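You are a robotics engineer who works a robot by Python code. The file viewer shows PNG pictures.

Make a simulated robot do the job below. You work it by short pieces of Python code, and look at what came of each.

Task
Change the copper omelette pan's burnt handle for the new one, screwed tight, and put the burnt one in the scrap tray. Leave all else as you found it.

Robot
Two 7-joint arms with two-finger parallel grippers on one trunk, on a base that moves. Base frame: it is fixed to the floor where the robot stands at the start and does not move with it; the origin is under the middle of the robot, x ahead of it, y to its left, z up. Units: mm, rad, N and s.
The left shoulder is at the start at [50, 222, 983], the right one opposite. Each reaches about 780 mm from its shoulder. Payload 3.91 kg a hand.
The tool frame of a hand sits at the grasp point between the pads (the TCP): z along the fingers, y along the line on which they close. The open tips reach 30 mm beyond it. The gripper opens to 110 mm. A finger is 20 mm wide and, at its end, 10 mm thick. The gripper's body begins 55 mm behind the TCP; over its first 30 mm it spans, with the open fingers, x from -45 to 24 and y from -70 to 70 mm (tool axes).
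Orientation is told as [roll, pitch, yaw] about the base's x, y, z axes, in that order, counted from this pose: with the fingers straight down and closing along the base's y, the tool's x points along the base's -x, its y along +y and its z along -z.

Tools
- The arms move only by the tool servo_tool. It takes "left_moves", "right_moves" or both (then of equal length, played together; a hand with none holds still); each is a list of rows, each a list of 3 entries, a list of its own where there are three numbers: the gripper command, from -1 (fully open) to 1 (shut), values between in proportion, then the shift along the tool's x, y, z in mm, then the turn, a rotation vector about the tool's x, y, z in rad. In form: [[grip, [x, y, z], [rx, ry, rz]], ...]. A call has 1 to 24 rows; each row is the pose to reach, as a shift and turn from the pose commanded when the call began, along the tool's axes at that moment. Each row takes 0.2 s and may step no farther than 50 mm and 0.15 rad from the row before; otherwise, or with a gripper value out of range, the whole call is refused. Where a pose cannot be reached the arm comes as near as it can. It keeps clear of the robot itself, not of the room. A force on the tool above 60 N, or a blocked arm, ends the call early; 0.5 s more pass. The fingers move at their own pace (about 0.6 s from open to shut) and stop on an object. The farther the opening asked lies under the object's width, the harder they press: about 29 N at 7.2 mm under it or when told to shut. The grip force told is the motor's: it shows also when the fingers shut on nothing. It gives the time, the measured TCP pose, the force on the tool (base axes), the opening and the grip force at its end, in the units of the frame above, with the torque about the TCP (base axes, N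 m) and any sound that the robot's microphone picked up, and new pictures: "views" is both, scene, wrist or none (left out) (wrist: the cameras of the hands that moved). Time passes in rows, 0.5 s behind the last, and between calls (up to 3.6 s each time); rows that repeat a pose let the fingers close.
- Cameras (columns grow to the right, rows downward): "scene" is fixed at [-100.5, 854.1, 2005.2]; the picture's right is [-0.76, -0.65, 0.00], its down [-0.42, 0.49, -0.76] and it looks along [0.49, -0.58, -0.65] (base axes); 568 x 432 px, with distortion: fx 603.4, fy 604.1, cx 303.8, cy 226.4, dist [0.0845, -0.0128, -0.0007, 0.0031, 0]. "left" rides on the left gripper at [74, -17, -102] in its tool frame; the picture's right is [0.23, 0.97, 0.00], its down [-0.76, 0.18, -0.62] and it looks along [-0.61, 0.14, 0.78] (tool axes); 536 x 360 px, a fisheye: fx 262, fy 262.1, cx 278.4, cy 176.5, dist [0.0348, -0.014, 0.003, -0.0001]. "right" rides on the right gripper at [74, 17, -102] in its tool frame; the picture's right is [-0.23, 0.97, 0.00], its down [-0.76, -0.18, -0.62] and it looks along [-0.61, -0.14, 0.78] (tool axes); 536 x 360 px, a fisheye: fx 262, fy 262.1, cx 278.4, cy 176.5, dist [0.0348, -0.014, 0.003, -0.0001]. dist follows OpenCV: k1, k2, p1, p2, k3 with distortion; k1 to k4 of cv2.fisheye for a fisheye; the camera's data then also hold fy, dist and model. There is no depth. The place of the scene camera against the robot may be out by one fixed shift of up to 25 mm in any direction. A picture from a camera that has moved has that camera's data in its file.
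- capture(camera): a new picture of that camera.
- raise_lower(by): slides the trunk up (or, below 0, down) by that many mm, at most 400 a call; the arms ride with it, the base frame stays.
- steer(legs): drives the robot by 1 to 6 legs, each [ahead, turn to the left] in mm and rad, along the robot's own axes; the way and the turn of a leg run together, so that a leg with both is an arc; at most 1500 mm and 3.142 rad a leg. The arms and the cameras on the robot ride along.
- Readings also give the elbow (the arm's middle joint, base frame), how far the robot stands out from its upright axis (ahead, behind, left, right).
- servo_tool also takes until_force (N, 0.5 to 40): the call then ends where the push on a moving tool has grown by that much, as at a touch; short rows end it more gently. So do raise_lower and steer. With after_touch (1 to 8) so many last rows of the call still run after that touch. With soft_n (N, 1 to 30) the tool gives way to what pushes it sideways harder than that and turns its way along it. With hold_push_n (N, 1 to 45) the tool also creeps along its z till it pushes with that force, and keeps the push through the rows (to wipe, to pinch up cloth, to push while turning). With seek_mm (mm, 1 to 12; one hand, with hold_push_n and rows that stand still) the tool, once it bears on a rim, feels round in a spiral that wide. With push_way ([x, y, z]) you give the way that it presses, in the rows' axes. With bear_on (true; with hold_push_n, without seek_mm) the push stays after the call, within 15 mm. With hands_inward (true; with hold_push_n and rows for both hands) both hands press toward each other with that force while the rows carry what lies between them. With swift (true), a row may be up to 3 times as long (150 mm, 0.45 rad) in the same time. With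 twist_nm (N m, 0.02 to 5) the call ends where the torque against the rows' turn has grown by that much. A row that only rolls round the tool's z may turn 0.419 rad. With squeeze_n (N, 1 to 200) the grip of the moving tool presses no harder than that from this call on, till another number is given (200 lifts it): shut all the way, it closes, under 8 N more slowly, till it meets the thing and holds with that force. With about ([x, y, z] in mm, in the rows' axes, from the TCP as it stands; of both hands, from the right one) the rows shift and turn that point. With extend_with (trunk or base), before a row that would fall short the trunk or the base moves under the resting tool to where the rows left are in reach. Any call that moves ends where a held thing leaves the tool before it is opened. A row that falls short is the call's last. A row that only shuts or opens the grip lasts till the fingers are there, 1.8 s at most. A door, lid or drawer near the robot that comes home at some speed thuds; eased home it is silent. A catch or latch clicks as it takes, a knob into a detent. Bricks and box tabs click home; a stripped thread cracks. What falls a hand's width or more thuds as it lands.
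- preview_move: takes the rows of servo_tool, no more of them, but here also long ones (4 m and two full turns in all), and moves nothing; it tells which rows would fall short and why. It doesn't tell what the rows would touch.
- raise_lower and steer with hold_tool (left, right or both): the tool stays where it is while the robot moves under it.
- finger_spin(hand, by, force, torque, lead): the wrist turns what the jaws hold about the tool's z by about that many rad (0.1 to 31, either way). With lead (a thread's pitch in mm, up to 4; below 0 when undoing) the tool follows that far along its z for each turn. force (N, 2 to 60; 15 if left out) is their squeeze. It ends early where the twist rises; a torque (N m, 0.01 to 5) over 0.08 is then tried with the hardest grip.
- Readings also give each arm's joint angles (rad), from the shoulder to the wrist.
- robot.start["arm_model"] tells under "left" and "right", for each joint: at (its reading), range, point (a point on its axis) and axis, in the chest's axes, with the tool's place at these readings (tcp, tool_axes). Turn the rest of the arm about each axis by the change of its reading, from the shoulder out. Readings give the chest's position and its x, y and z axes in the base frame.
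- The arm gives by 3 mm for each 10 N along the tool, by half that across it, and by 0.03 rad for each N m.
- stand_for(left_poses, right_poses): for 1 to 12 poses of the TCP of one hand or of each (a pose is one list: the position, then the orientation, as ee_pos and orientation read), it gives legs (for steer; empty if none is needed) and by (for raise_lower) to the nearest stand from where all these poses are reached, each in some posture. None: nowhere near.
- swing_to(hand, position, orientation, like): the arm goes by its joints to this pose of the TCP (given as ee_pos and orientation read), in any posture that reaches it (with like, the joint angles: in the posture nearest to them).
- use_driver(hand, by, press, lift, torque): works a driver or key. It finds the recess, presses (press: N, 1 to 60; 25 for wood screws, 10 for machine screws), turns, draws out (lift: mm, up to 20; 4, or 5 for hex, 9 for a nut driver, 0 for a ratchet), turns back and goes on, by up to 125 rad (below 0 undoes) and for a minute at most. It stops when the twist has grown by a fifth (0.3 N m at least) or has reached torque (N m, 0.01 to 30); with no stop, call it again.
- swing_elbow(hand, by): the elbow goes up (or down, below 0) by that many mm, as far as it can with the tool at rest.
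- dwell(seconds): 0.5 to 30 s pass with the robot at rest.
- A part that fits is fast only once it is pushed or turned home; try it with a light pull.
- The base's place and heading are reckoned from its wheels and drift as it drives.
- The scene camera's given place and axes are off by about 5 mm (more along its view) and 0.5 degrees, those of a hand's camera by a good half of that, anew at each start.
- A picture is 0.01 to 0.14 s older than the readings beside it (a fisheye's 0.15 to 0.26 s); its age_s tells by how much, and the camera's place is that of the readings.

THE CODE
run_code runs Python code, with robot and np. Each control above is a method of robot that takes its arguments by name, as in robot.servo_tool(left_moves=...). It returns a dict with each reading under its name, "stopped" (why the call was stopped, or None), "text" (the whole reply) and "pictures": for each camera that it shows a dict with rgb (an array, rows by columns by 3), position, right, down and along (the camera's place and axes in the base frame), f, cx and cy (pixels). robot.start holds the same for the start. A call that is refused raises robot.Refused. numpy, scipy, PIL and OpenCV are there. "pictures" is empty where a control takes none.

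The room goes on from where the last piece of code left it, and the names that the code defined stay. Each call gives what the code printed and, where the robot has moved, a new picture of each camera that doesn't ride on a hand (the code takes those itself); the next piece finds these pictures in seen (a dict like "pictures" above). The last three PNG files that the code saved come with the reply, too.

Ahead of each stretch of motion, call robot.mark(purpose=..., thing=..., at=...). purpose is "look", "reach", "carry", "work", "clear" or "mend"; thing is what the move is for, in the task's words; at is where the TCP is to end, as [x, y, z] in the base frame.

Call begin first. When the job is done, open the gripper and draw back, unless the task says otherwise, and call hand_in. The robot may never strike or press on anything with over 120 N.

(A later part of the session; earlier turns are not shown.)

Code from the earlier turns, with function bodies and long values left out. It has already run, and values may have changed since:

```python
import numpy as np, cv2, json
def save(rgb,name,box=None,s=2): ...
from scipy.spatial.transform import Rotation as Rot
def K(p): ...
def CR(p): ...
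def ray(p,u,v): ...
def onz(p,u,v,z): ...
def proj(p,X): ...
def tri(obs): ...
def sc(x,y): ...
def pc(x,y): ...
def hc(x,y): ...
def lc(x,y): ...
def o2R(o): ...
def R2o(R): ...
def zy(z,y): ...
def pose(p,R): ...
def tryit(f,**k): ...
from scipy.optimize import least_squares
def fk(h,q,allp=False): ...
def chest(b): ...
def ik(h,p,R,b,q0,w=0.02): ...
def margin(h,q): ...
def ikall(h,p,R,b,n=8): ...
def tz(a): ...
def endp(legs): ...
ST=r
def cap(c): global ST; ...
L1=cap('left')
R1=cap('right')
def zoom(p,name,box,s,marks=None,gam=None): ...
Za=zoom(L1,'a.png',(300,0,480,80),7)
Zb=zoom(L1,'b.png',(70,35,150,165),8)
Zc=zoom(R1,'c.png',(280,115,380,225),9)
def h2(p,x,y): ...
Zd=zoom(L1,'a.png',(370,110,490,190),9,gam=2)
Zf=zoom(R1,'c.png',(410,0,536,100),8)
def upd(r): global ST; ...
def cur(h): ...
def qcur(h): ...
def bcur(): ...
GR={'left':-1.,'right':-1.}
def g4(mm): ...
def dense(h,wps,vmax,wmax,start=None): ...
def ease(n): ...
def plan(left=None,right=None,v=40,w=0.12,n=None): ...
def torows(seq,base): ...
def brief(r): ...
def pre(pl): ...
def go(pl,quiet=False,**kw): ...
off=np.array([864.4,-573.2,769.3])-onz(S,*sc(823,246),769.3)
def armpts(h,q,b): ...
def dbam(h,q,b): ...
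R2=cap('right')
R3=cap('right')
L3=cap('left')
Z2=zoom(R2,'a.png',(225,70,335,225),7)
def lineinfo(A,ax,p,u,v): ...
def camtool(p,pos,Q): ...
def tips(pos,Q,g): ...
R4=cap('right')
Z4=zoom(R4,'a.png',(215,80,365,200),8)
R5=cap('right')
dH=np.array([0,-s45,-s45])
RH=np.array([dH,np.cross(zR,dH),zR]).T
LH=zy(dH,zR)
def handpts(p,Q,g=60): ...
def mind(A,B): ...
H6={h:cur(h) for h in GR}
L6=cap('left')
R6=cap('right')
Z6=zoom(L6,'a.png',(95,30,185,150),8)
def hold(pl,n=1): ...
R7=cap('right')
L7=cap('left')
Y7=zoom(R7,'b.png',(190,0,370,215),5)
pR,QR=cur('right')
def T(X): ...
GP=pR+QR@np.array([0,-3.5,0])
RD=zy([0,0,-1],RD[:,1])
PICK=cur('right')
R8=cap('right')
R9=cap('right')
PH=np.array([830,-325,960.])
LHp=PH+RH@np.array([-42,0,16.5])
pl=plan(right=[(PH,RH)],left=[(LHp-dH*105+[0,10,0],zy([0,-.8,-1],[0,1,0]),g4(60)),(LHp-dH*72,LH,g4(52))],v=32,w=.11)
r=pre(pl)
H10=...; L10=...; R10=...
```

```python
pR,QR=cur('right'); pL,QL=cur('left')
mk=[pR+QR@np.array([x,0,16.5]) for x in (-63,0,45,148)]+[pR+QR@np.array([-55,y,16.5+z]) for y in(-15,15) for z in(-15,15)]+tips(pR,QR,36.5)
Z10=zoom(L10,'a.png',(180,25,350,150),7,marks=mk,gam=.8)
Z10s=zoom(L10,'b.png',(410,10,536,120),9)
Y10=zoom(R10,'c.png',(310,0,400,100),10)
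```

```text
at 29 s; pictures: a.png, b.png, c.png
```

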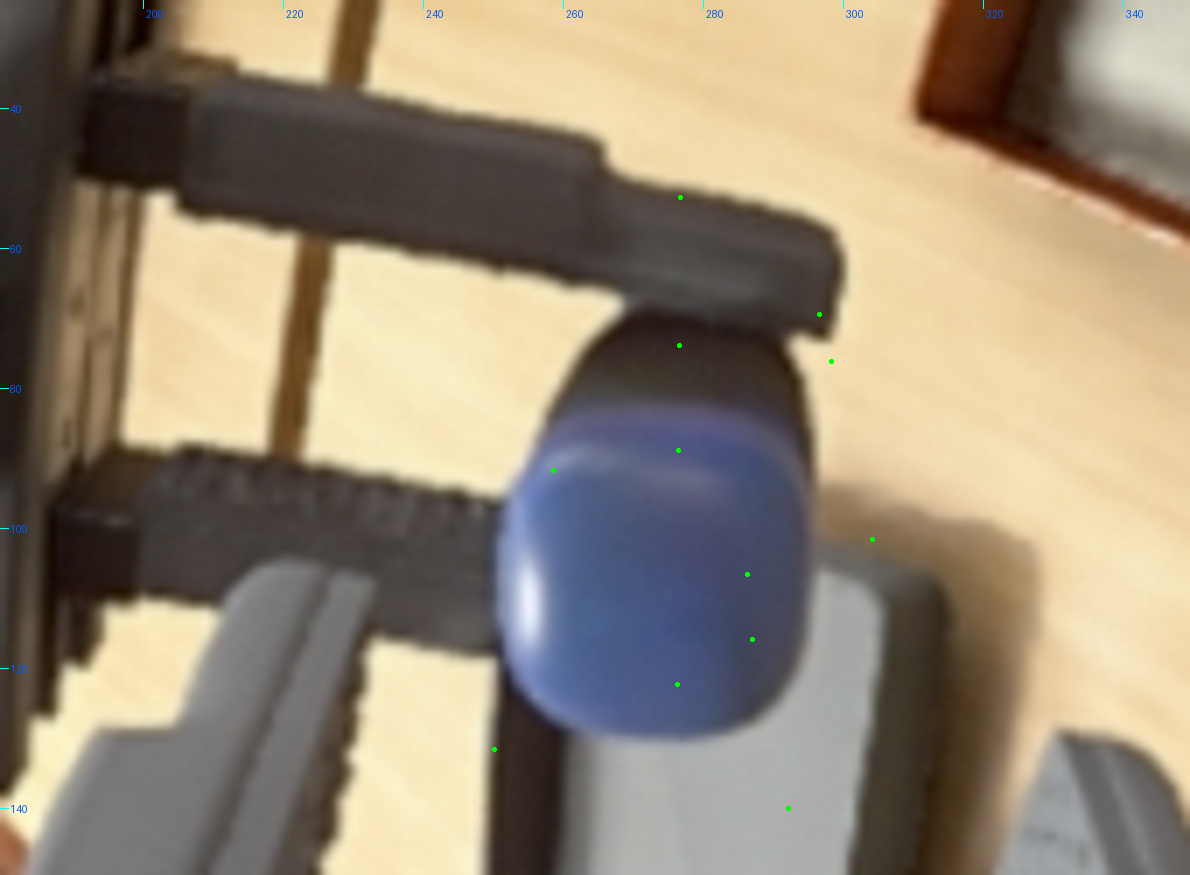

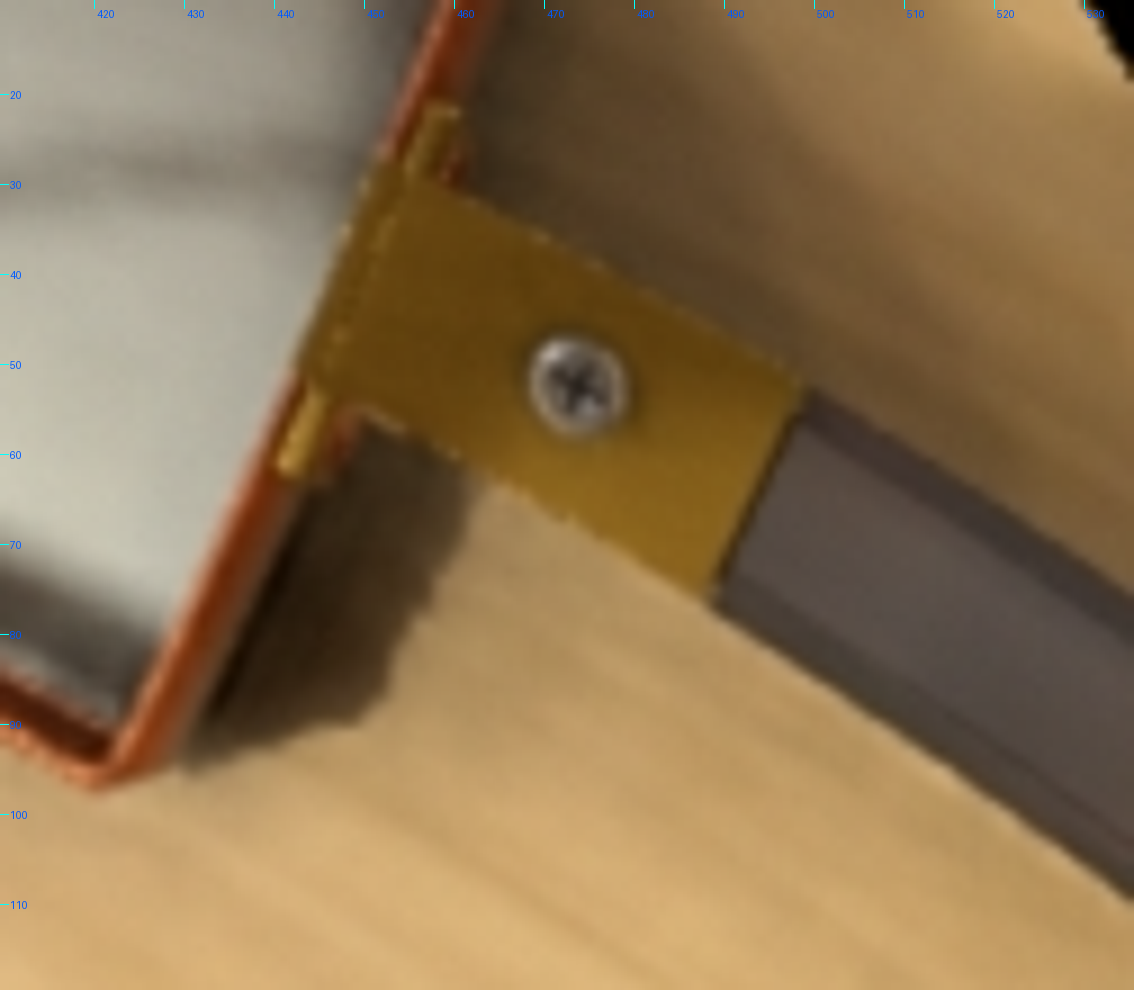

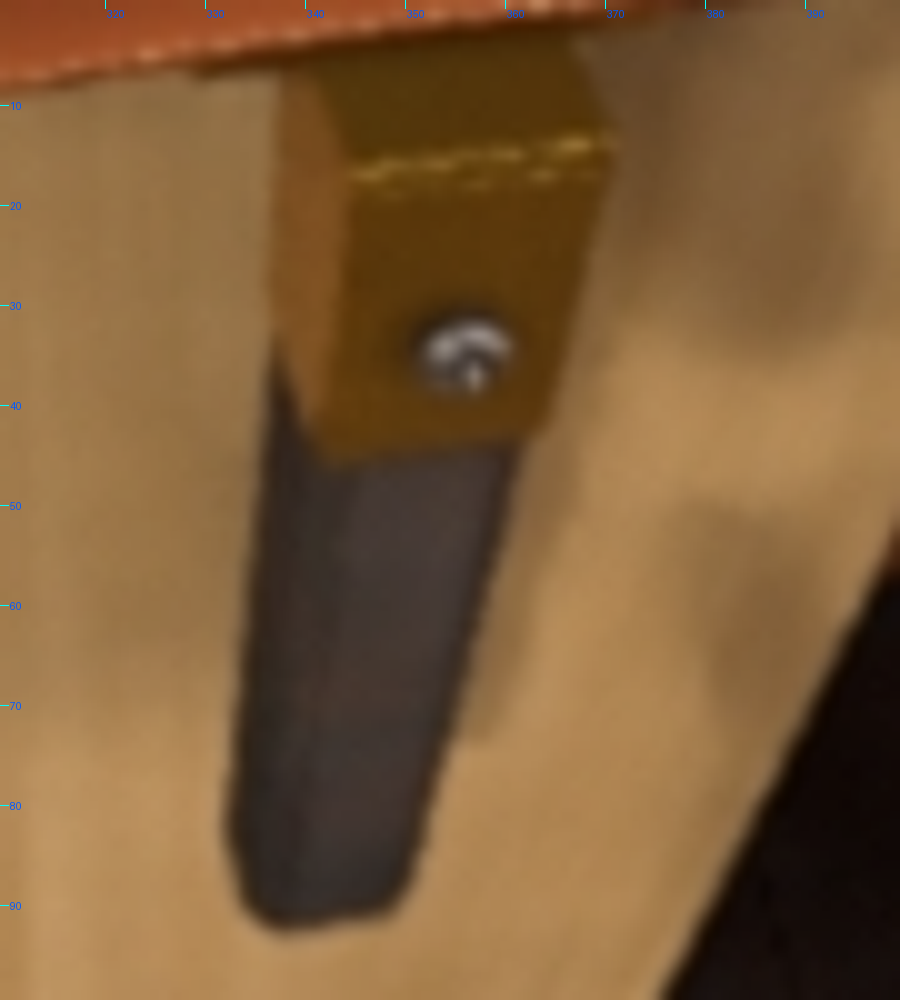

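```python
print(camtool(L10,*H10['left'])); print(camtool(R10,*H10['right'])); print(camtool(R6,*H6['right'])[0],camtool(L6,*H6['left'])[0],camtool(R8,*PICK)[0])
print(tri([Z10s(578,388),Y10(472,360),Za(460,70),h2(L6,731,17)]))
print(tri([Z10s(808,385),Y10(548,435)]),tri([Z10s(708,605),Y10(325,467)]))
print(tri([Z10s(385,155),Y10(615,140)]),tri([Z10s(300,372),Y10(348,177)]))
Z6b=zoom(L6,'a.png',(300,0,490,80),6)
Z6c=zoom(L6,'b.png',(380,125,500,205),9,gam=2)
Z10c=zoom(L10,'c.png',(460,215,536,300),10,gam=2)
```

```text
(array([  74.664,  -17.013, -101.812]), array([[ 0.228, -0.76 , -0.609],
       [ 0.974,  0.18 ,  0.141],
       [ 0.002, -0.625,  0.781]]))
(array([  73.189,   16.964, -101.412]), array([[-0.225, -0.761, -0.608],
       [ 0.974, -0.177, -0.14 ],
       [-0.001, -0.624,  0.782]]))
[  73.646   16.447 -102.182] [  74.137  -17.411 -102.524] [  73.158   17.847 -102.047]
(array([ 737.291, -198.248,  809.798]), [0.97, 0.52, 1.08, 0.85])
(array([ 723.446, -173.329,  805.838]), [0.63, 0.63]) (array([ 751.914, -173.396,  805.796]), [0.25, 0.25])
(array([ 722.578, -228.834,  805.481]), [0.97, 0.97]) (array([ 751.513, -228.514,  805.705]), [0.87, 0.87])
at 29 s; pictures: a.png, b.png, c.png
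```

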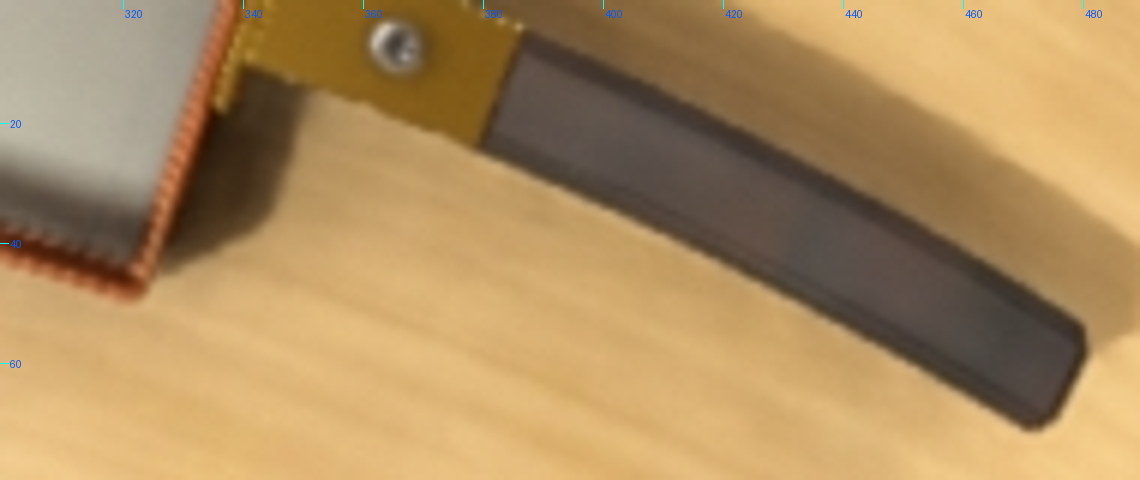

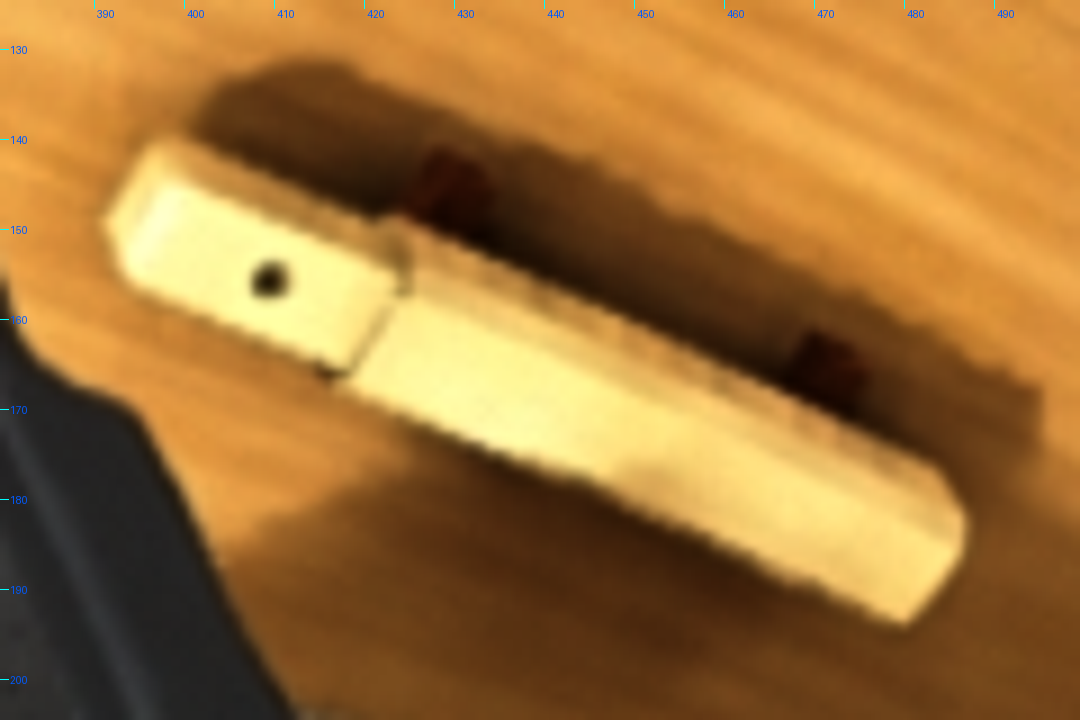

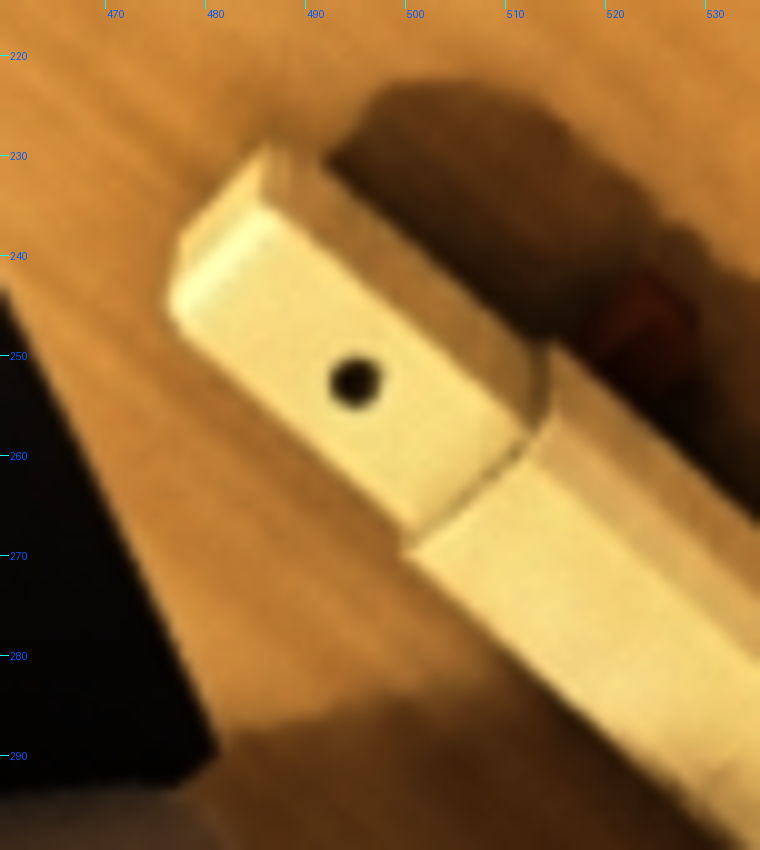

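```python
print(L1['position'],L3['position'],L6['position'],L7['position'],cap('left')['position'],cap('left')['position'],L10['position'])
MT={'left':np.array([74,-17,-102.]),'right':np.array([74,17,-102.])}
def orth(M):
    u,s,vt=np.linalg.svd(M); return u@vt
MRr=orth(np.array([[-.2255,-.761,-.608],[.974,-.177,-.1405],[0,-.624,.7815]]))
MR={'right':MRr,'left':orth(np.array([[.2255,-.761,-.608],[.974,.177,.1405],[0,-.624,.7815]]))}
def hand_of(p): return p['hand']
for p in [L1,L3,L6,L7,L10]: p['hand']='left'
for p in [R1,R2,R3,R4,R5,R6,R7,R8,R9,R10]: p['hand']='right'
def cap(c):
    p=robot.capture(camera=c)['pictures'][c]; p['hand']=c; return p
def tcp_of(p):
    Q=CR(p)@MR[p['hand']].T; return p['position']-Q@MT[p['hand']],Q
print(tcp_of(L10)[0],H10['left'][0],tcp_of(R10)[0],H10['right'][0])
CAL={'left':np.zeros(6),'right':np.zeros(6)}
def fix(p,cal=None,e=None):
    c=(cal or CAL)[p['hand']]; C=CR(p); q=dict(p)
    q['position']=p['position']+C@c[:3]; C2=C@Rot.from_rotvec(c[3:]).as_matrix()
    if e is not None: q['position']=q['position']+e[:3]; C2=Rot.from_rotvec(e[3:]).as_matrix()@C2
    q['right'],q['down'],q['along']=C2.T; return q
def px(p,box,s,x,y): return (p,box[0]+x/s-.5,box[1]+y/s-.5)
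OBS={'screw':[Z10s(578,388),Y10(472,360),Za(460,70),Z6b(398,46)],
's1':[Z10s(808,385),Y10(548,435),Za(592,48),Z6b(525,30)],'s2':[Z10s(708,605),Y10(325,467),Za(542,182),Z6b(476,148)],
's3':[Z10s(385,155),Y10(615,140)],'s4':[Z10s(300,372),Y10(348,177)],
'hole':[Zd(281,320),Z6c(269,280),Z10c(355,383)],
'panc2':[Za(135,350),Zf(888,622),Z6b(138,294),Z10s(100,785)],
'panc1':[h2(L1,390,41),Zf(187,655),h2(L6,413,37),Z10(920,118)],
'tip0':[Zb(262,98),Zc(364,117),Z2(209,77)],'blk0':[Zb(252,176),Zc(370,204),Z2(229,168)],'root0':[Zb(243,556),Zc(397,618),Z2(363,612),Z4(487,350)],
'dhole1':[Z6(338,815),Y7(470,898)]}
# own finger corners: (frame,u,v,sx,sy,gap)
FO=[(*px(R2,(160,85),5,1086,82),1,1,110),(*px(R2,(160,85),5,1092,232),-1,1,110),(*px(R2,(160,85),5,128,285),1,-1,110),(*px(R2,(160,85),5,188,412),-1,-1,110),
(*Y7(660,558),1,1,48.1),(*Y7(219,652),1,-1,48.1),(*Y7(269,785),-1,-1,48.1),
(*px(L3,(150,85),5,162,71),1,-1,109.8),(*px(L3,(150,85),5,154,226),-1,-1,109.8),(*px(L3,(150,85),5,1129,276),1,1,109.8),(*px(L3,(150,85),5,1065,405),-1,1,109.8),
(*Z10(376,578),1,-1,52.6),(*Z10(1057,732),1,1,52.6)]
XO=[(*Z10(831,341),R10,-1,1,32.5)]
def BA():
    names=list(OBS); X0=np.array([tri(OBS[n])[0] for n in names])
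    fr=[]
    for n in names:
        for o in OBS[n]:
            if not any(o[0] is f for f in fr): fr.append(o[0])
    idx=lambda p:[i for i,f in enumerate(fr) if f is p][0]
    def f(v,show=False):
        cal={'left':v[:6]*[1,1,1,.001,.001,.001],'right':v[6:12]*[1,1,1,.001,.001,.001]}; fg=v[12:15]
        X=v[15:15+3*len(names)].reshape(-1,3); E=v[15+3*len(names):].reshape(-1,6)
        F=[fix(p,cal,E[i]*[1,1,1,.001,.001,.001]) for i,p in enumerate(fr)]
        res=[v[:12]/np.array([2,2,2,4,4,4]*2),fg/[3,1,1.5],(E/[.4,.4,.4,1,1,1]).ravel()]
        for n,x in zip(names,X):
            rr=[(proj(F[idx(p)],x)[0]-[u,w]) for p,u,w in OBS[n]]; res+=[q/.5 for q in rr]
            if show: print(n,x,np.round(rr,1).tolist())
        for p,u,w,sx,sy,g in FO:
            t,Q=tcp_of(p); q=proj(fix(p,cal),t+Q@np.array([sx*(10+fg[1]),sy*(g+fg[0])/2,30+fg[2]]))[0]-[u,w]; res.append(q/.5)
            if show: print('f',q)
        for p,u,w,p2,sx,sy,g in XO:
            t,Q=tcp_of(p2); q=proj(fix(p,cal),t+Q@np.array([sx*(10+fg[1]),sy*(g+fg[0])/2,30+fg[2]]))[0]-[u,w]; res.append(q/1.)
            if show: print('x',q)
        return np.concatenate(res)
    v0=np.r_[np.zeros(15),X0.ravel(),np.zeros(6*len(fr))]
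    s=least_squares(f,v0,loss='soft_l1',f_scale=2,max_nfev=15); f(s.x,True); v=s.x
    CAL['left']=v[:6]*[1,1,1,.001,.001,.001]; CAL['right']=v[6:12]*[1,1,1,.001,.001,.001]; print(v[:6],v[6:12],v[12:15])
    return dict(zip(names,v[15:15+3*len(names)].reshape(-1,3)))
W=BA()
```

```text
[ 755.8 -307.2 1157.9] [ 756.2 -306.7 1157.7] [ 754.1 -232.4 1164.4] [ 753.8 -232.4 1164.4] [ 756.3 -173.2 1112. ] [ 756.3 -173.2 1112. ] [ 756.3 -173.2 1112. ]
[ 830.14  -233.126 1027.587] [ 830.7 -233.1 1027.7] [ 830.246 -323.9    961.137] [ 830.3 -324.9  961. ]
screw [ 740.061 -198.346  813.718] [[-0.1, -0.3], [-0.5, 0.1], [0.2, -0.1], [0.0, -0.0]]
s1 [ 726.397 -174.782  810.046] [[-0.0, 0.1], [-0.0, -0.0], [0.2, 0.1], [-0.1, -0.1]]
s2 [ 754.354 -175.041  809.982] [[-0.2, -0.4], [-0.3, -0.0], [0.0, 0.1], [0.4, 0.1]]
s3 [ 725.66  -229.296  809.511] [[-0.1, 0.3], [0.3, -0.1]]
s4 [ 754.071 -228.841  809.564] [[-0.1, 0.2], [0.2, -0.1]]
hole [919.5   -45.119 792.981] [[-0.0, -0.1], [0.1, 0.1], [-0.1, -0.0]]
panc2 [ 812.609 -233.265  793.338] [[0.9, 0.2], [-0.5, 0.7], [-0.5, 0.0], [0.3, -0.6]]
panc1 [ 810.593 -407.447  789.349] [[-0.1, 0.3], [0.1, -0.1], [-0.2, -0.6], [0.1, 0.4]]
tip0 [ 871.661 -573.003  760.309] [[-0.0, -0.1], [0.1, -0.2], [0.0, 0.1]]
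blk0 [ 887.631 -574.591  762.181] [[-0.1, -0.4], [-0.1, -0.0], [0.3, 0.3]]
root0 [ 976.844 -578.596  766.878] [[0.3, 0.4], [1.0, 0.0], [0.5, -0.3], [-0.6, 0.1]]
dhole1 [1052.001 -536.894  786.533] [[-0.0, 0.1], [0.0, -0.1]]
f [-0.061  0.236]
f [-0.223  0.169]
f [-0.256  0.062]
f [ 0.204 -0.148]
f [ 0.413 -0.39 ]
f [-0.12  -0.345]
f [0.085 0.378]
f [-0.175  0.165]
f [ 0.03  -0.195]
f [-0.312  0.169]
f [-0.223 -0.144]
f [0.024 0.727]
f [ 0.178 -0.418]
x [ 0.251 -0.215]
[-1.578  1.885  5.001  1.071  7.873 -1.751] [-1.779  0.747  3.037 -2.134  3.514  5.638] [ 2.103 -0.387 -0.765]
at 29 s; pictures: none, as the robot has not moved
```

```python
tL,QL=tcp_of(L10); tR,QR=tcp_of(R10); F=fix(L10)
def onplane(p,u,v,X0,n):
    o,d=ray(p,u,v); return o+d*((X0-o)@n)/(d@n)
for q in [(498,590),(816,560),(660,741),(680,403),(831,341)]:
    _,u,v=Z10(*q)
    X=onplane(F,u,v,tR,QR[:,1]); print(q,'midplane R',QR.T@(X-tR),'L',QL.T@(X-tL), 'at x=-55',QR.T@(onplane(F,u,v,tR+QR[:,0]*-55,QR[:,0])-tR))
print(QL.T@(tR+QR@[-42,0,16.5]-tL), Rot.from_matrix(QL.T@zy(QR[:,0],QR[:,2])).as_rotvec())
pre(plan(left=[(tR+QR@[-42,0,16.5],zy(QR[:,0],QR[:,2]))],v=15))
pre(plan(left=[(tR+QR@[-25,0,16.5],zy(QR[:,0],QR[:,2]))],v=15))
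mk=[tR+QR@np.array([x,0,16.5]) for x in (-63,0,45,148)]
Sx=dict(seen['scene']); Sx['position']=Sx['position']+off
zoom(Sx,'a.png',(285,125,365,205),12,marks=mk)
```

```text
(498, 590) midplane R [-56.76   -0.     -1.137] L [ -0.41  -18.256  54.372] at x=-55 [-55.     -0.804  -1.133]
(816, 560) midplane R [-32.904   0.     30.396] L [-0.441 13.142 78.405] at x=-55 [-55.      8.733  26.422]
(660, 741) midplane R [-79.228  -0.     14.056] L [-0.533 -2.936 31.989] at x=-55 [-55.    -12.963  16.932]
(680, 403) midplane R [ 8.902 -0.    16.051] L [ -0.26   -1.437 120.129] at x=-55 [-55.     20.437  10.936]
(831, 341) midplane R [55.053 -0.    38.951] L [ -0.19   21.203 166.408] at x=-55 [-55.     29.072  22.173]
[-0.423 -0.702 69.231] [0.006 0.003 0.003]
7 rows
every row is in reach
8 rows
every row is in reach
at 29 s; pictures: scene, a.png
```

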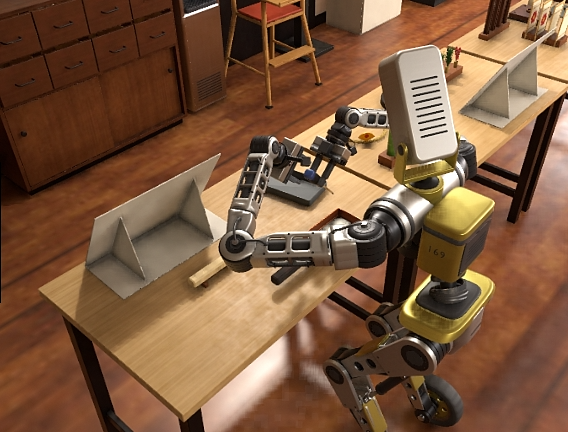

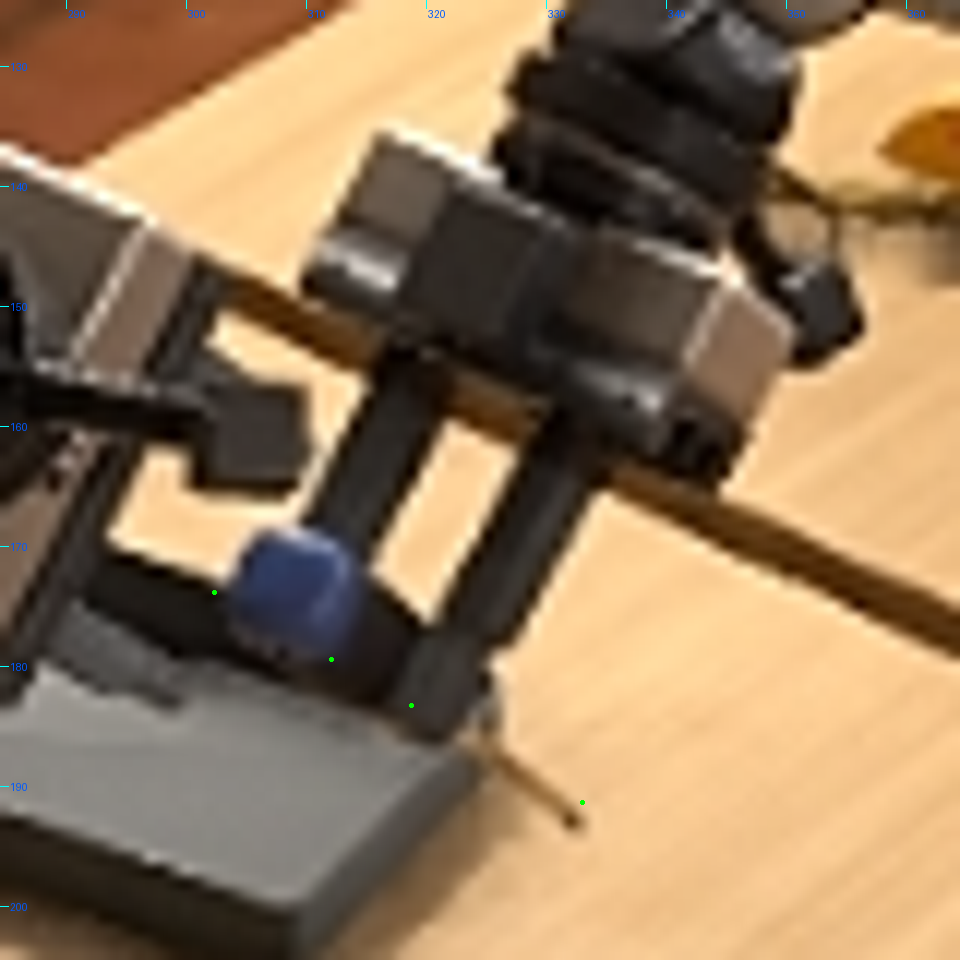

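```python
TIL=0.087
def axR(x): return np.array([x,0,17.3+TIL*x])
dD=QR@np.array([np.cos(TIL),0,np.sin(TIL)]); LH=zy(dD,QR[:,2])
def exact(h):
    p=cap(h); t,Q=tcp_of(p); ST[h+'_ee_pos']=list(t); ST[h+'_orientation']=list(R2o(Q)); return p
exact('left'); exact('right')
robot.mark(purpose='reach',thing='screwdriver',at=[float(x) for x in tR+QR@axR(-25)])
go(plan(left=[(tR+QR@axR(-92),LH,g4(48)),(tR+QR@axR(-50),LH,g4(48))],v=20),quiet=True)
go(hold(plan(left=[(tR+QR@axR(-25),LH,g4(48))],v=10)),until_force=4)
L11=cap('left'); R11=cap('right'); save(L11['rgb'],'a.png'); save(R11['rgb'],'b.png')
```

```text
t: 32.6
left_ee_pos: [831.6, -294.7, 969.7]
left_orientation: [-0.697, 0.004, -0.001]
left_wrist_force: [-0.6, 0.1, 0.0]
left_torque: [0.01, -0.01, -0.01]
left_finger_gap: 48.5
left_gripper_force: 0.1
left_joint angles: [1.37, 0.52, -1.171, 1.861, 1.688, -1.236, 1.274]
left_elbow: [733.8, 78.5, 1025.0]
right_ee_pos: [830.3, -325.0, 961.0]
right_orientation: [0.002, -0.782, 1.564]
right_wrist_force: [0.5, -0.2, -0.2]
right_torque: [0.04, -0.01, -0.03]
right_finger_gap: 32.5
right_gripper_force: 28.9
right_joint angles: [1.293, 0.819, -1.14, 1.984, 1.822, -1.141, -0.466]
right_elbow: [692.2, -700.5, 1018.4]
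left joints allow a turn about the tool's z of: [4.189, -1.745]
chest position: [425.2, -276.9, 1068.4]
at 33 s; pictures: scene, a.png, b.png
```

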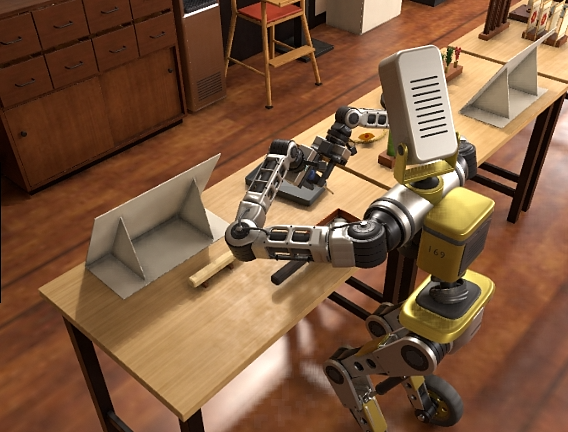

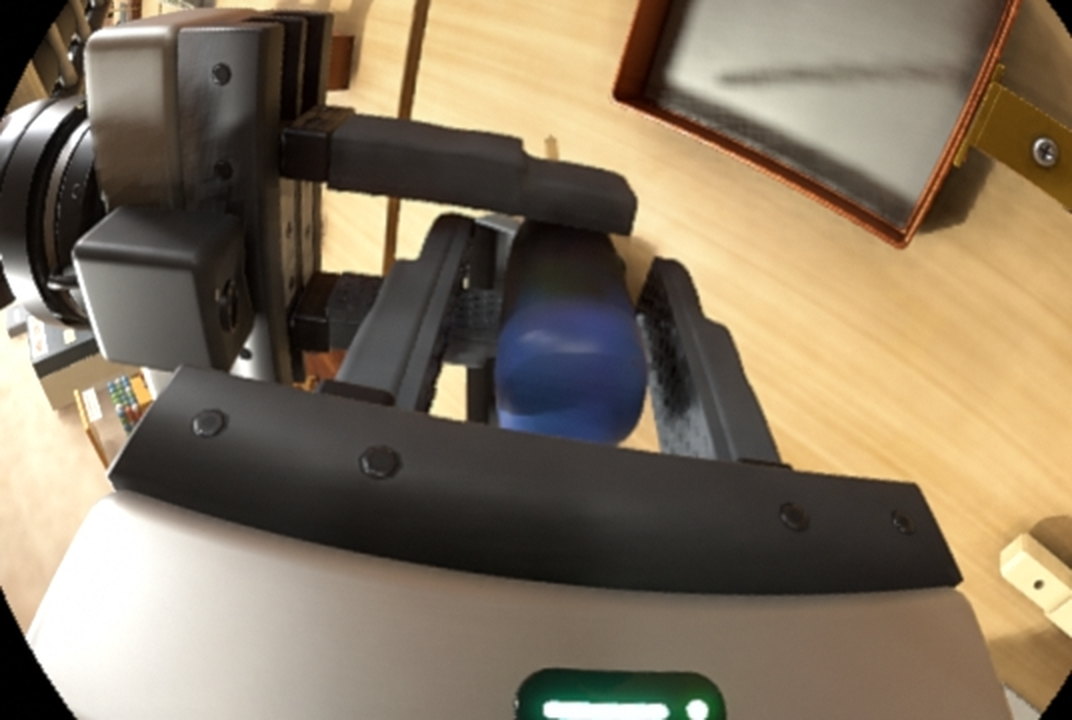

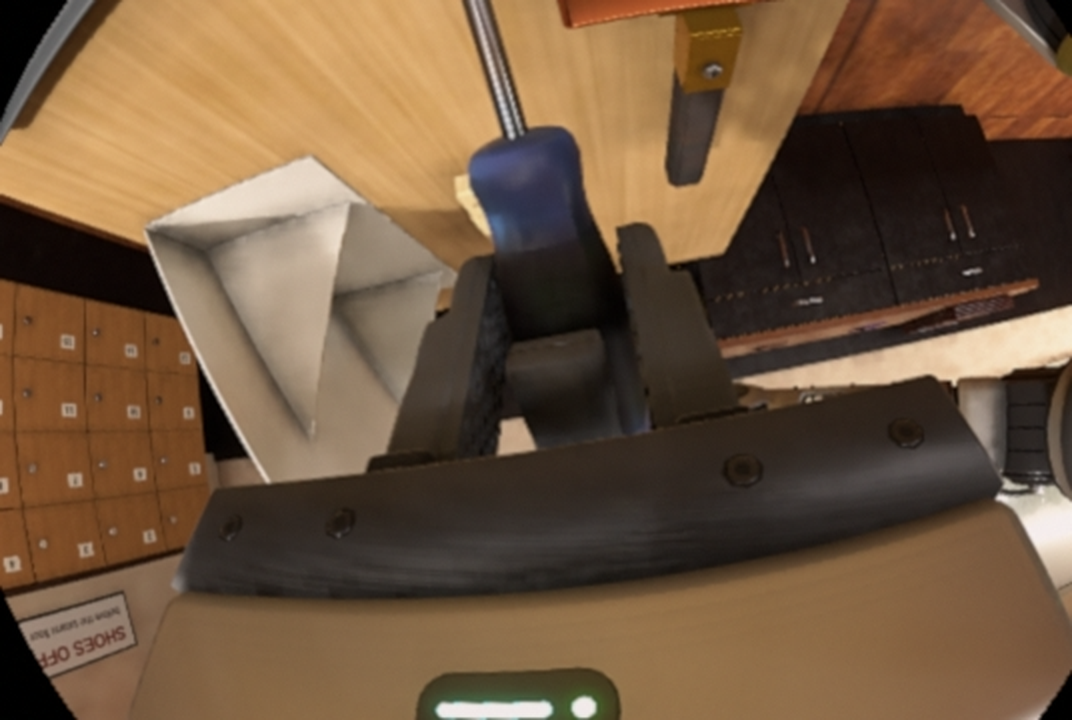

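```python
tL,QL=tcp_of(L11); tR,QR=tcp_of(R11); F=fix(L11)
Z11=zoom(L11,'a.png',(235,50,335,230),6,gam=1.3)
print('R in L',QL.T@(tR+QR@axR(-25)-tL),QL.T@(tR+QR@axR(148)-tL))
for u,v in [(275.2,67.3),(247.7,186),(323,186)]:
    X=onplane(F,u,v,tR,QR[:,1]); print(QL.T@(X-tL),QL.T@(onplane(F,u,v,tL+QL[:,2]*173,QL[:,2])-tL))
FR=fix(R11)
for x,y in [(474,0),(513,137)]:
    _,u,v=h2(R11,x,y); X=onplane(FR,u,v,tL,QL[:,1]); print('shaft in L',QL.T@(X-tL),'in R',QR.T@(X-tR))
```

```text
R in L [2.098 1.427 1.213] [  1.981   0.583 174.864]
[  2.009  -3.489 160.131] [ -1.323  -2.794 173.   ]
[  2.179 -13.433 -22.179] [-167.429   -3.134  173.   ]
[  2.032  18.901 -13.452] [-143.835   97.992  173.   ]
shaft in L [ -0.224   0.    101.88 ] in R [75.377 -2.258 22.926]
shaft in L [ 0.148  0.    69.019] in R [42.653 -1.909 19.918]
at 33 s; pictures: a.png
```

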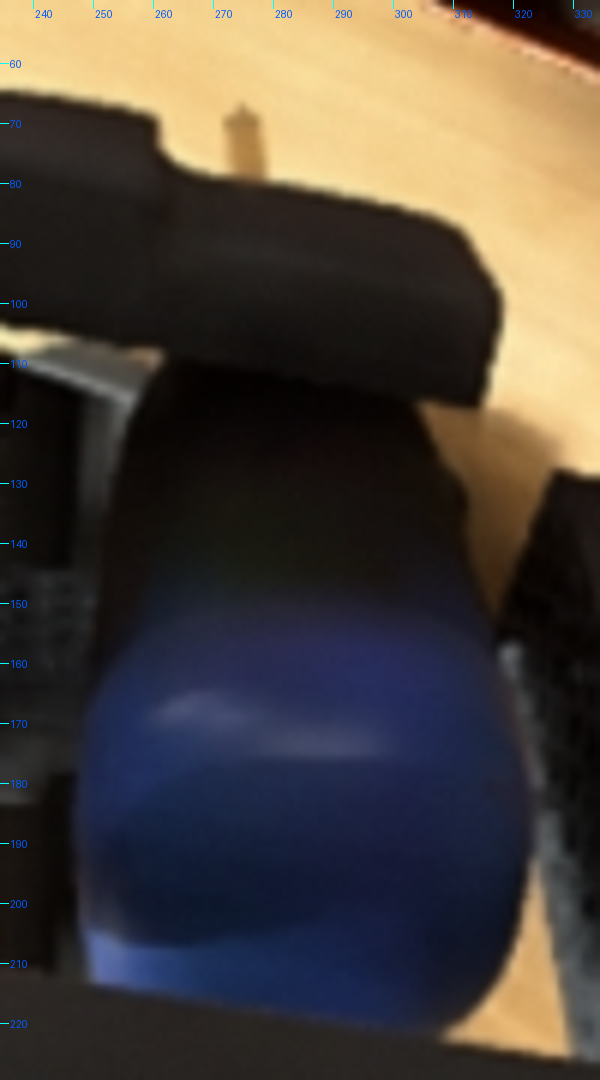

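```python
def still(h,g,n): return [[g,[0,0,0],[0,0,0]]]*n
r=upd(robot.servo_tool(left_moves=[[1,[0.4,1.2,0],[0,0,0]]]*3)); GR['left']=1; print(r['left_finger_gap'],r['left_gripper_force'],r['left_wrist_force'],r['right_wrist_force'],r['right_finger_gap'])
assert 27<r['left_finger_gap']<36
HAND={h:tcp_of(cap(h)) for h in GR}
robot.mark(purpose='clear',thing='screwdriver',at=[float(x) for x in tR-QR[:,2]*55])
g=g4(56)
r=upd(robot.servo_tool(right_moves=[[g,[0,0,0],[0,0,0]]]*2+[[g,[0,0,-z],[0,0,0]] for z in (8,28,48,58)])); GR['right']=g; brief(r)
L12=cap('left'); R12=cap('right'); save(L12['rgb'],'a.png'); save(R12['rgb'],'b.png')
```

```text
28.8 29.1 [1.6, -0.9, 0.0] [0.1, 0.8, -0.6] 32.5
t: 35.1
left_ee_pos: [830.3, -293.5, 969.0]
left_orientation: [-0.699, 0.005, -0.001]
left_wrist_force: [0.5, -0.3, -0.1]
left_torque: [0.01, -0.01, 0.02]
left_finger_gap: 28.8
left_gripper_force: 29.2
left_joint angles: [1.381, 0.531, -1.19, 1.868, 1.696, -1.22, 1.271]
left_elbow: [733.6, 85.1, 1025.1]
right_ee_pos: [828.8, -365.1, 1003.8]
right_orientation: [0.0, -0.782, 1.566]
right_wrist_force: [0.5, 0.3, -0.1]
right_torque: [-0.04, -0.01, 0.0]
right_finger_gap: 56.6
right_gripper_force: 0.1
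right_joint angles: [1.344, 0.911, -1.049, 1.97, 1.957, -1.253, -0.518]
right_elbow: [675.4, -720.6, 1034.8]
right joints allow a turn about the tool's z of: [3.665, -2.443]
chest position: [425.2, -277.0, 1068.7]
at 35 s; pictures: scene, a.png, b.png
```

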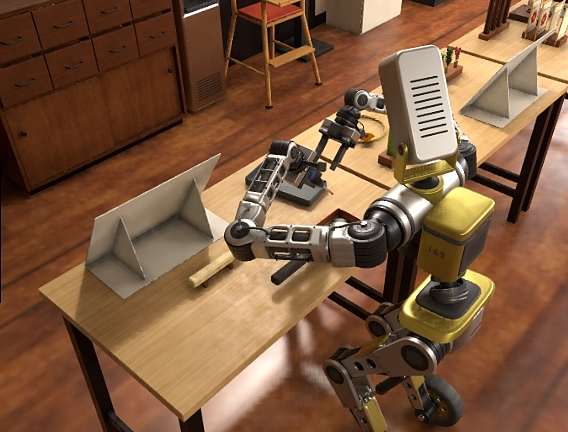

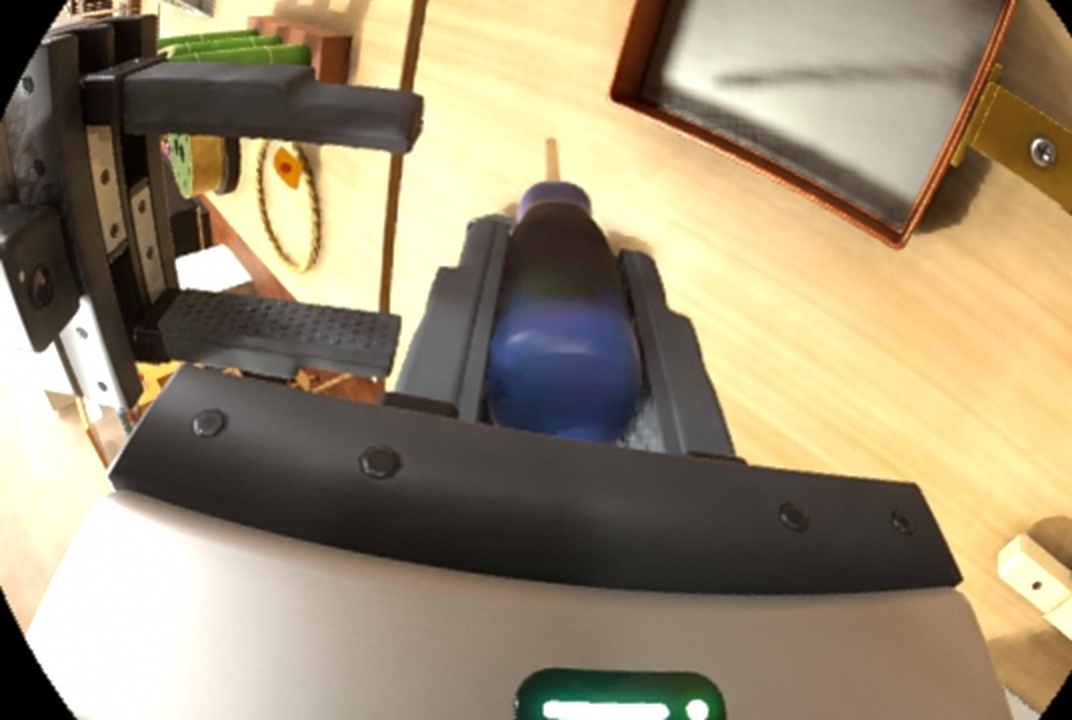

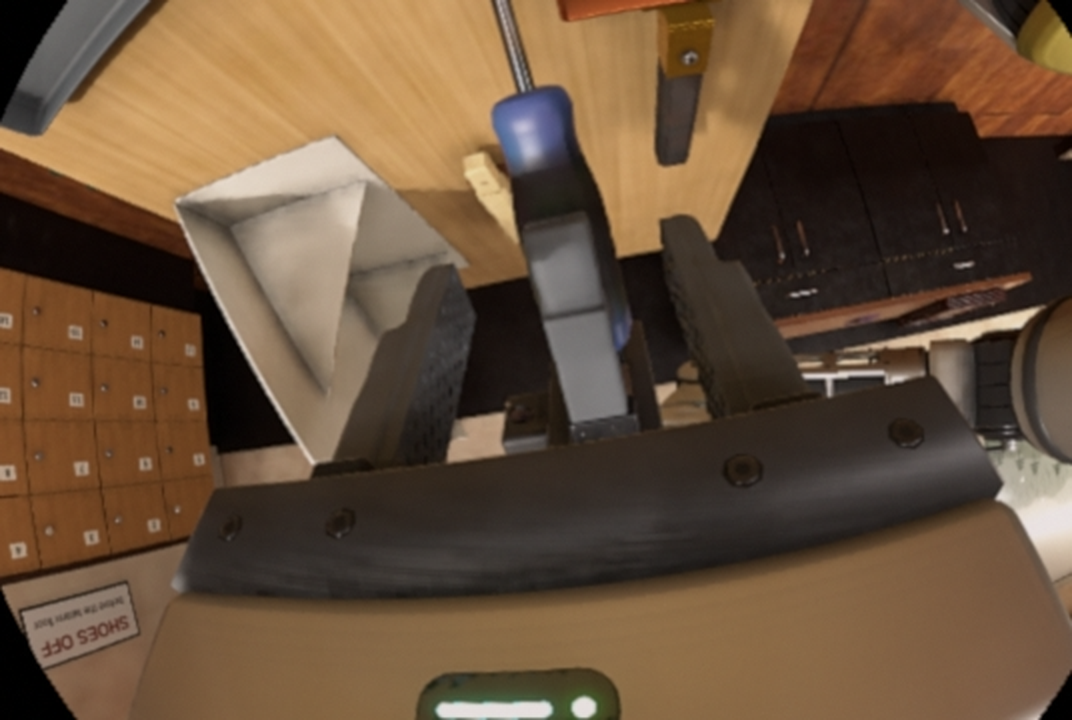

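```python
for p in (L10,L11,L12):
    F=fix(p); print([onz(F,u,v,792) for u,v in {id(L10):[(311,41.5),(420.6,96.7)],id(L11):[(306.5,48.5),(452,122.5)],id(L12):[(305.5,48),(450,123)]}[id(p)]])
SCR=W['screw'].copy()
a=np.radians(50); RW=zy([0,np.sin(a),-np.cos(a)],[1,0,0]); PW=np.array([810.,-298,799])
LD=o2R([0,0,-0.6]); PD=SCR+[0,0,173+30]
pR,QR=cur('right')
mid=zy([0,.7,-.75],[0,-.7,-.7]) if False else QR@Rot.from_rotvec([0,0,np.pi/2]).as_matrix()
pl=plan(left=[(np.array([790,-215,1010.]),o2R([-.3,0,-.3])),(PD,LD)],right=[(np.array([825,-400,960.]),mid,g4(40)),(PW+[0,-25,60],RW,g4(30))],w=.135)
pre(pl)
q=qcur('right'); ql=qcur('left'); b=bcur()
for (pL_,QL_,gl),(pR_,QR_,gr) in zip(pl['left'],pl['right']):
    drv=[(pL_+QL_@np.array([0,0,z]),16 if z<70 else 4) for z in (30,60,100,140,173)]
    q,e,er,el=ik('right',pR_,QR_,b,q); ql,e2,_,el2=ik('left',pL_,QL_,b,ql)
    print(round(mind(handpts(pL_,QL_,30)+drv,handpts(pR_,QR_,40))),drv[-1][0].round(),q.round(2),round(e),el.round(),round(dbam('right',q,b)),ql.round(2))
print(ik('right',PW,RW,b,q))
```

```text
[array([ 810.079, -405.487,  792.   ]), array([ 813.817, -233.226,  792.   ])]
[array([ 810.896, -407.606,  792.   ]), array([ 812.854, -231.918,  792.   ])]
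[array([ 809.7  , -408.097,  792.   ]), array([ 813.121, -232.937,  792.   ])]
26 rows
every row is in reach
22 [ 829. -402.  837.] [ 1.34  0.92 -1.05  1.97  1.96 -1.25 -0.49] 0 [ 674. -722. 1035.] 127 [ 1.39  0.53 -1.19  1.87  1.7  -1.23  1.27]
26 [ 826. -395.  838.] [ 1.35  0.94 -1.05  1.98  1.97 -1.25 -0.43] 0 [ 671. -724. 1036.] 129 [ 1.4   0.54 -1.19  1.87  1.72 -1.25  1.25]
33 [ 822. -382.  839.] [ 1.35  0.96 -1.06  1.98  1.99 -1.25 -0.32] 0 [ 666. -729. 1037.] 131 [ 1.42  0.55 -1.18  1.87  1.74 -1.29  1.23]
40 [ 817. -369.  840.] [ 1.35  0.98 -1.07  1.98  2.   -1.24 -0.21] 0 [ 661. -732. 1038.] 132 [ 1.44  0.56 -1.18  1.87  1.76 -1.33  1.21]
48 [ 813. -357.  841.] [ 1.35  1.   -1.09  1.98  2.01 -1.23 -0.09] 0 [ 657. -736. 1039.] 133 [ 1.46  0.57 -1.18  1.87  1.78 -1.37  1.2 ]
56 [ 809. -345.  842.] [ 1.35  1.01 -1.1   1.98  2.02 -1.22  0.02] 0 [ 654. -738. 1040.] 134 [ 1.47  0.57 -1.17  1.88  1.8  -1.41  1.18]
64 [ 804. -333.  843.] [ 1.35  1.03 -1.12  1.99  2.02 -1.21  0.14] 0 [ 651. -741. 1041.] 135 [ 1.49  0.58 -1.17  1.88  1.82 -1.45  1.16]
71 [ 800. -322.  844.] [ 1.36  1.04 -1.13  1.99  2.03 -1.2   0.26] 0 [ 648. -743. 1041.] 135 [ 1.51  0.58 -1.17  1.88  1.83 -1.49  1.15]
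78 [ 796. -311.  844.] [ 1.36  1.05 -1.15  1.99  2.03 -1.19  0.38] 0 [ 645. -744. 1042.] 135 [ 1.53  0.58 -1.17  1.88  1.84 -1.52  1.13]
86 [ 791. -300.  845.] [ 1.36  1.06 -1.17  2.    2.03 -1.18  0.5 ] 0 [ 643. -746. 1042.] 135 [ 1.55  0.59 -1.18  1.89  1.86 -1.56  1.12]
93 [ 787. -290.  845.] [ 1.36  1.06 -1.19  2.    2.03 -1.16  0.62] 0 [ 642. -747. 1042.] 135 [ 1.56  0.58 -1.18  1.89  1.87 -1.59  1.11]
100 [ 783. -281.  845.] [ 1.36  1.07 -1.21  2.    2.03 -1.15  0.74] 0 [ 640. -748. 1042.] 135 [ 1.58  0.58 -1.18  1.89  1.87 -1.62  1.1 ]
107 [ 779. -272.  845.] [ 1.36  1.08 -1.23  2.01  2.03 -1.13  0.87] 0 [ 639. -749. 1042.] 135 [ 1.59  0.58 -1.19  1.9   1.88 -1.65  1.09]
112 [ 775. -264.  845.] [ 1.36  1.08 -1.24  2.01  2.03 -1.11  0.98] 0 [ 638. -749. 1041.] 135 [ 1.61  0.57 -1.19  1.9   1.89 -1.67  1.09]
117 [ 772. -257.  844.] [ 1.35  1.08 -1.26  2.01  2.04 -1.09  1.1 ] 0 [ 638. -749. 1040.] 135 [ 1.62  0.57 -1.19  1.91  1.89 -1.69  1.07]
121 [ 768. -250.  844.] [ 1.35  1.08 -1.29  2.01  2.03 -1.07  1.22] 0 [ 639. -749. 1039.] 135 [ 1.63  0.56 -1.2   1.93  1.89 -1.71  1.06]
124 [ 765. -243.  844.] [ 1.34  1.07 -1.31  2.01  2.03 -1.04  1.35] 0 [ 640. -748. 1037.] 135 [ 1.64  0.56 -1.2   1.94  1.89 -1.73  1.06]
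128 [ 762. -236.  844.] [ 1.34  1.06 -1.33  2.02  2.02 -1.01  1.48] 0 [ 642. -746. 1035.] 135 [ 1.65  0.56 -1.2   1.95  1.89 -1.75  1.05]
124 [ 759. -230.  844.] [ 1.33  1.05 -1.36  2.02  2.01 -0.97  1.61] 0 [ 644. -744. 1033.] 136 [ 1.66  0.55 -1.21  1.97  1.89 -1.77  1.04]
114 [ 756. -224.  844.] [ 1.32  1.04 -1.39  2.03  1.99 -0.93  1.74] 0 [ 647. -742. 1031.] 138 [ 1.68  0.54 -1.21  1.99  1.89 -1.79  1.03]
107 [ 752. -218.  844.] [ 1.31  1.02 -1.42  2.03  1.97 -0.89  1.88] 0 [ 651. -738. 1028.] 138 [ 1.69  0.54 -1.21  2.    1.89 -1.81  1.03]
102 [ 749. -212.  844.] [ 1.31  1.   -1.45  2.03  1.94 -0.85  2.02] 0 [ 656. -735. 1025.] 137 [ 1.7   0.53 -1.22  2.02  1.9  -1.82  1.03]
100 [ 746. -207.  844.] [ 1.3   0.97 -1.48  2.03  1.91 -0.8   2.17] 0 [ 661. -730. 1021.] 136 [ 1.71  0.52 -1.22  2.03  1.9  -1.84  1.02]
101 [ 743. -202.  844.] [ 1.29  0.94 -1.52  2.03  1.88 -0.75  2.32] 0 [ 667. -725. 1018.] 133 [ 1.72  0.51 -1.23  2.05  1.9  -1.85  1.02]
102 [ 741. -199.  844.] [ 1.29  0.93 -1.54  2.03  1.86 -0.72  2.41] 0 [ 670. -721. 1015.] 131 [ 1.73  0.5  -1.23  2.06  1.9  -1.86  1.02]
101 [ 740. -198.  844.] [ 1.29  0.92 -1.54  2.03  1.85 -0.71  2.45] 0 [ 672. -720. 1015.] 130 [ 1.73  0.5  -1.23  2.06  1.9  -1.86  1.02]
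(array([ 1.187,  0.808, -1.614,  1.93 ,  1.742, -0.605,  2.428]), np.float64(0.004010941996195505), np.float64(2.0249455952729842e-05), array([ 686.066, -696.238,  985.54 ]))
at 35 s; pictures: scene
```

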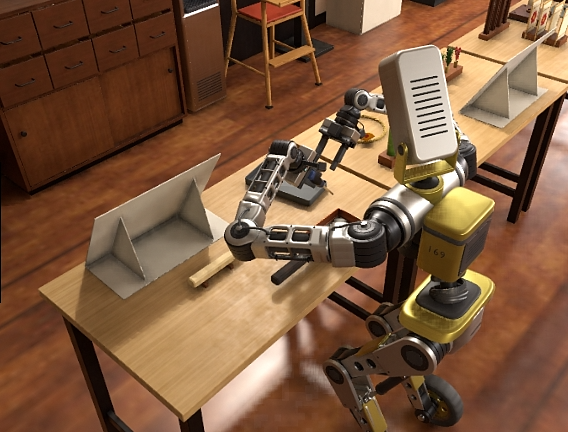

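```python
def plan(left=None,right=None,v=40,w=0.12,n=None,lim=(48.5,.145)):
    Wp={k:x for k,x in (('left',left),('right',right)) if x}
    Fs={h:dense(h,x,v,w) for h,x in Wp.items()}
    N=n or int(np.ceil(max(f[0] for f in Fs.values())))+2
    while True:
        out={h:[Fs[h][1](s) for s in ease(N)] for h in Wp}; ok=True
        for h in Wp:
            seq=[cur(h)]+out[h]
            for a,b in zip(seq,seq[1:]):
                if np.linalg.norm(a[0]-b[0])>lim[0] or Rot.from_matrix(a[1].T@b[1]).magnitude()>lim[1]: ok=False
        if ok: return out
        N+=1
exact('left'); exact('right')
PW=np.array([812.,-298,799])
pl=plan(left=[(np.array([790,-215,1010.]),o2R([-.3,0,-.3])),(PD,LD)],right=[(np.array([825,-400,960.]),mid,g4(40)),(PW+[0,-20,50],RW,g4(28))],n=23,lim=(60,.2))
robot.mark(purpose='reach',thing='copper omelette pan and its screw',at=[float(x) for x in PW])
go(hold(pl),swift=True)
L13=exact('left'); R13=exact('right'); save(L13['rgb'],'a.png'); save(R13['rgb'],'b.png')
```

```text
t: 40.2
left_ee_pos: [740.3, -195.3, 1016.0]
left_orientation: [-0.005, -0.007, -0.601]
left_wrist_force: [1.0, 0.8, -0.4]
left_torque: [0.01, 0.0, 0.02]
left_finger_gap: 28.8
left_gripper_force: 29.4
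left_joint angles: [1.852, 0.545, -1.358, 2.077, 1.958, -1.749, 0.976]
left_elbow: [723.0, 87.3, 1145.2]
right_ee_pos: [812.4, -318.2, 848.0]
right_orientation: [0.001, 0.874, -1.564]
right_wrist_force: [0.4, -0.5, -0.9]
right_torque: [0.01, -0.03, 0.02]
right_finger_gap: 28.1
right_gripper_force: 0.0
right_joint angles: [1.307, 0.895, -1.6, 2.005, 1.859, -0.674, 2.419]
right_elbow: [680.2, -715.2, 1014.9]
left joints allow a turn about the tool's z of: [4.014, -2.793]
right joints allow a turn about the tool's z of: [1.222, -5.411]
chest position: [426.6, -278.1, 1068.2]
at 40 s; pictures: scene, a.png, b.png
```

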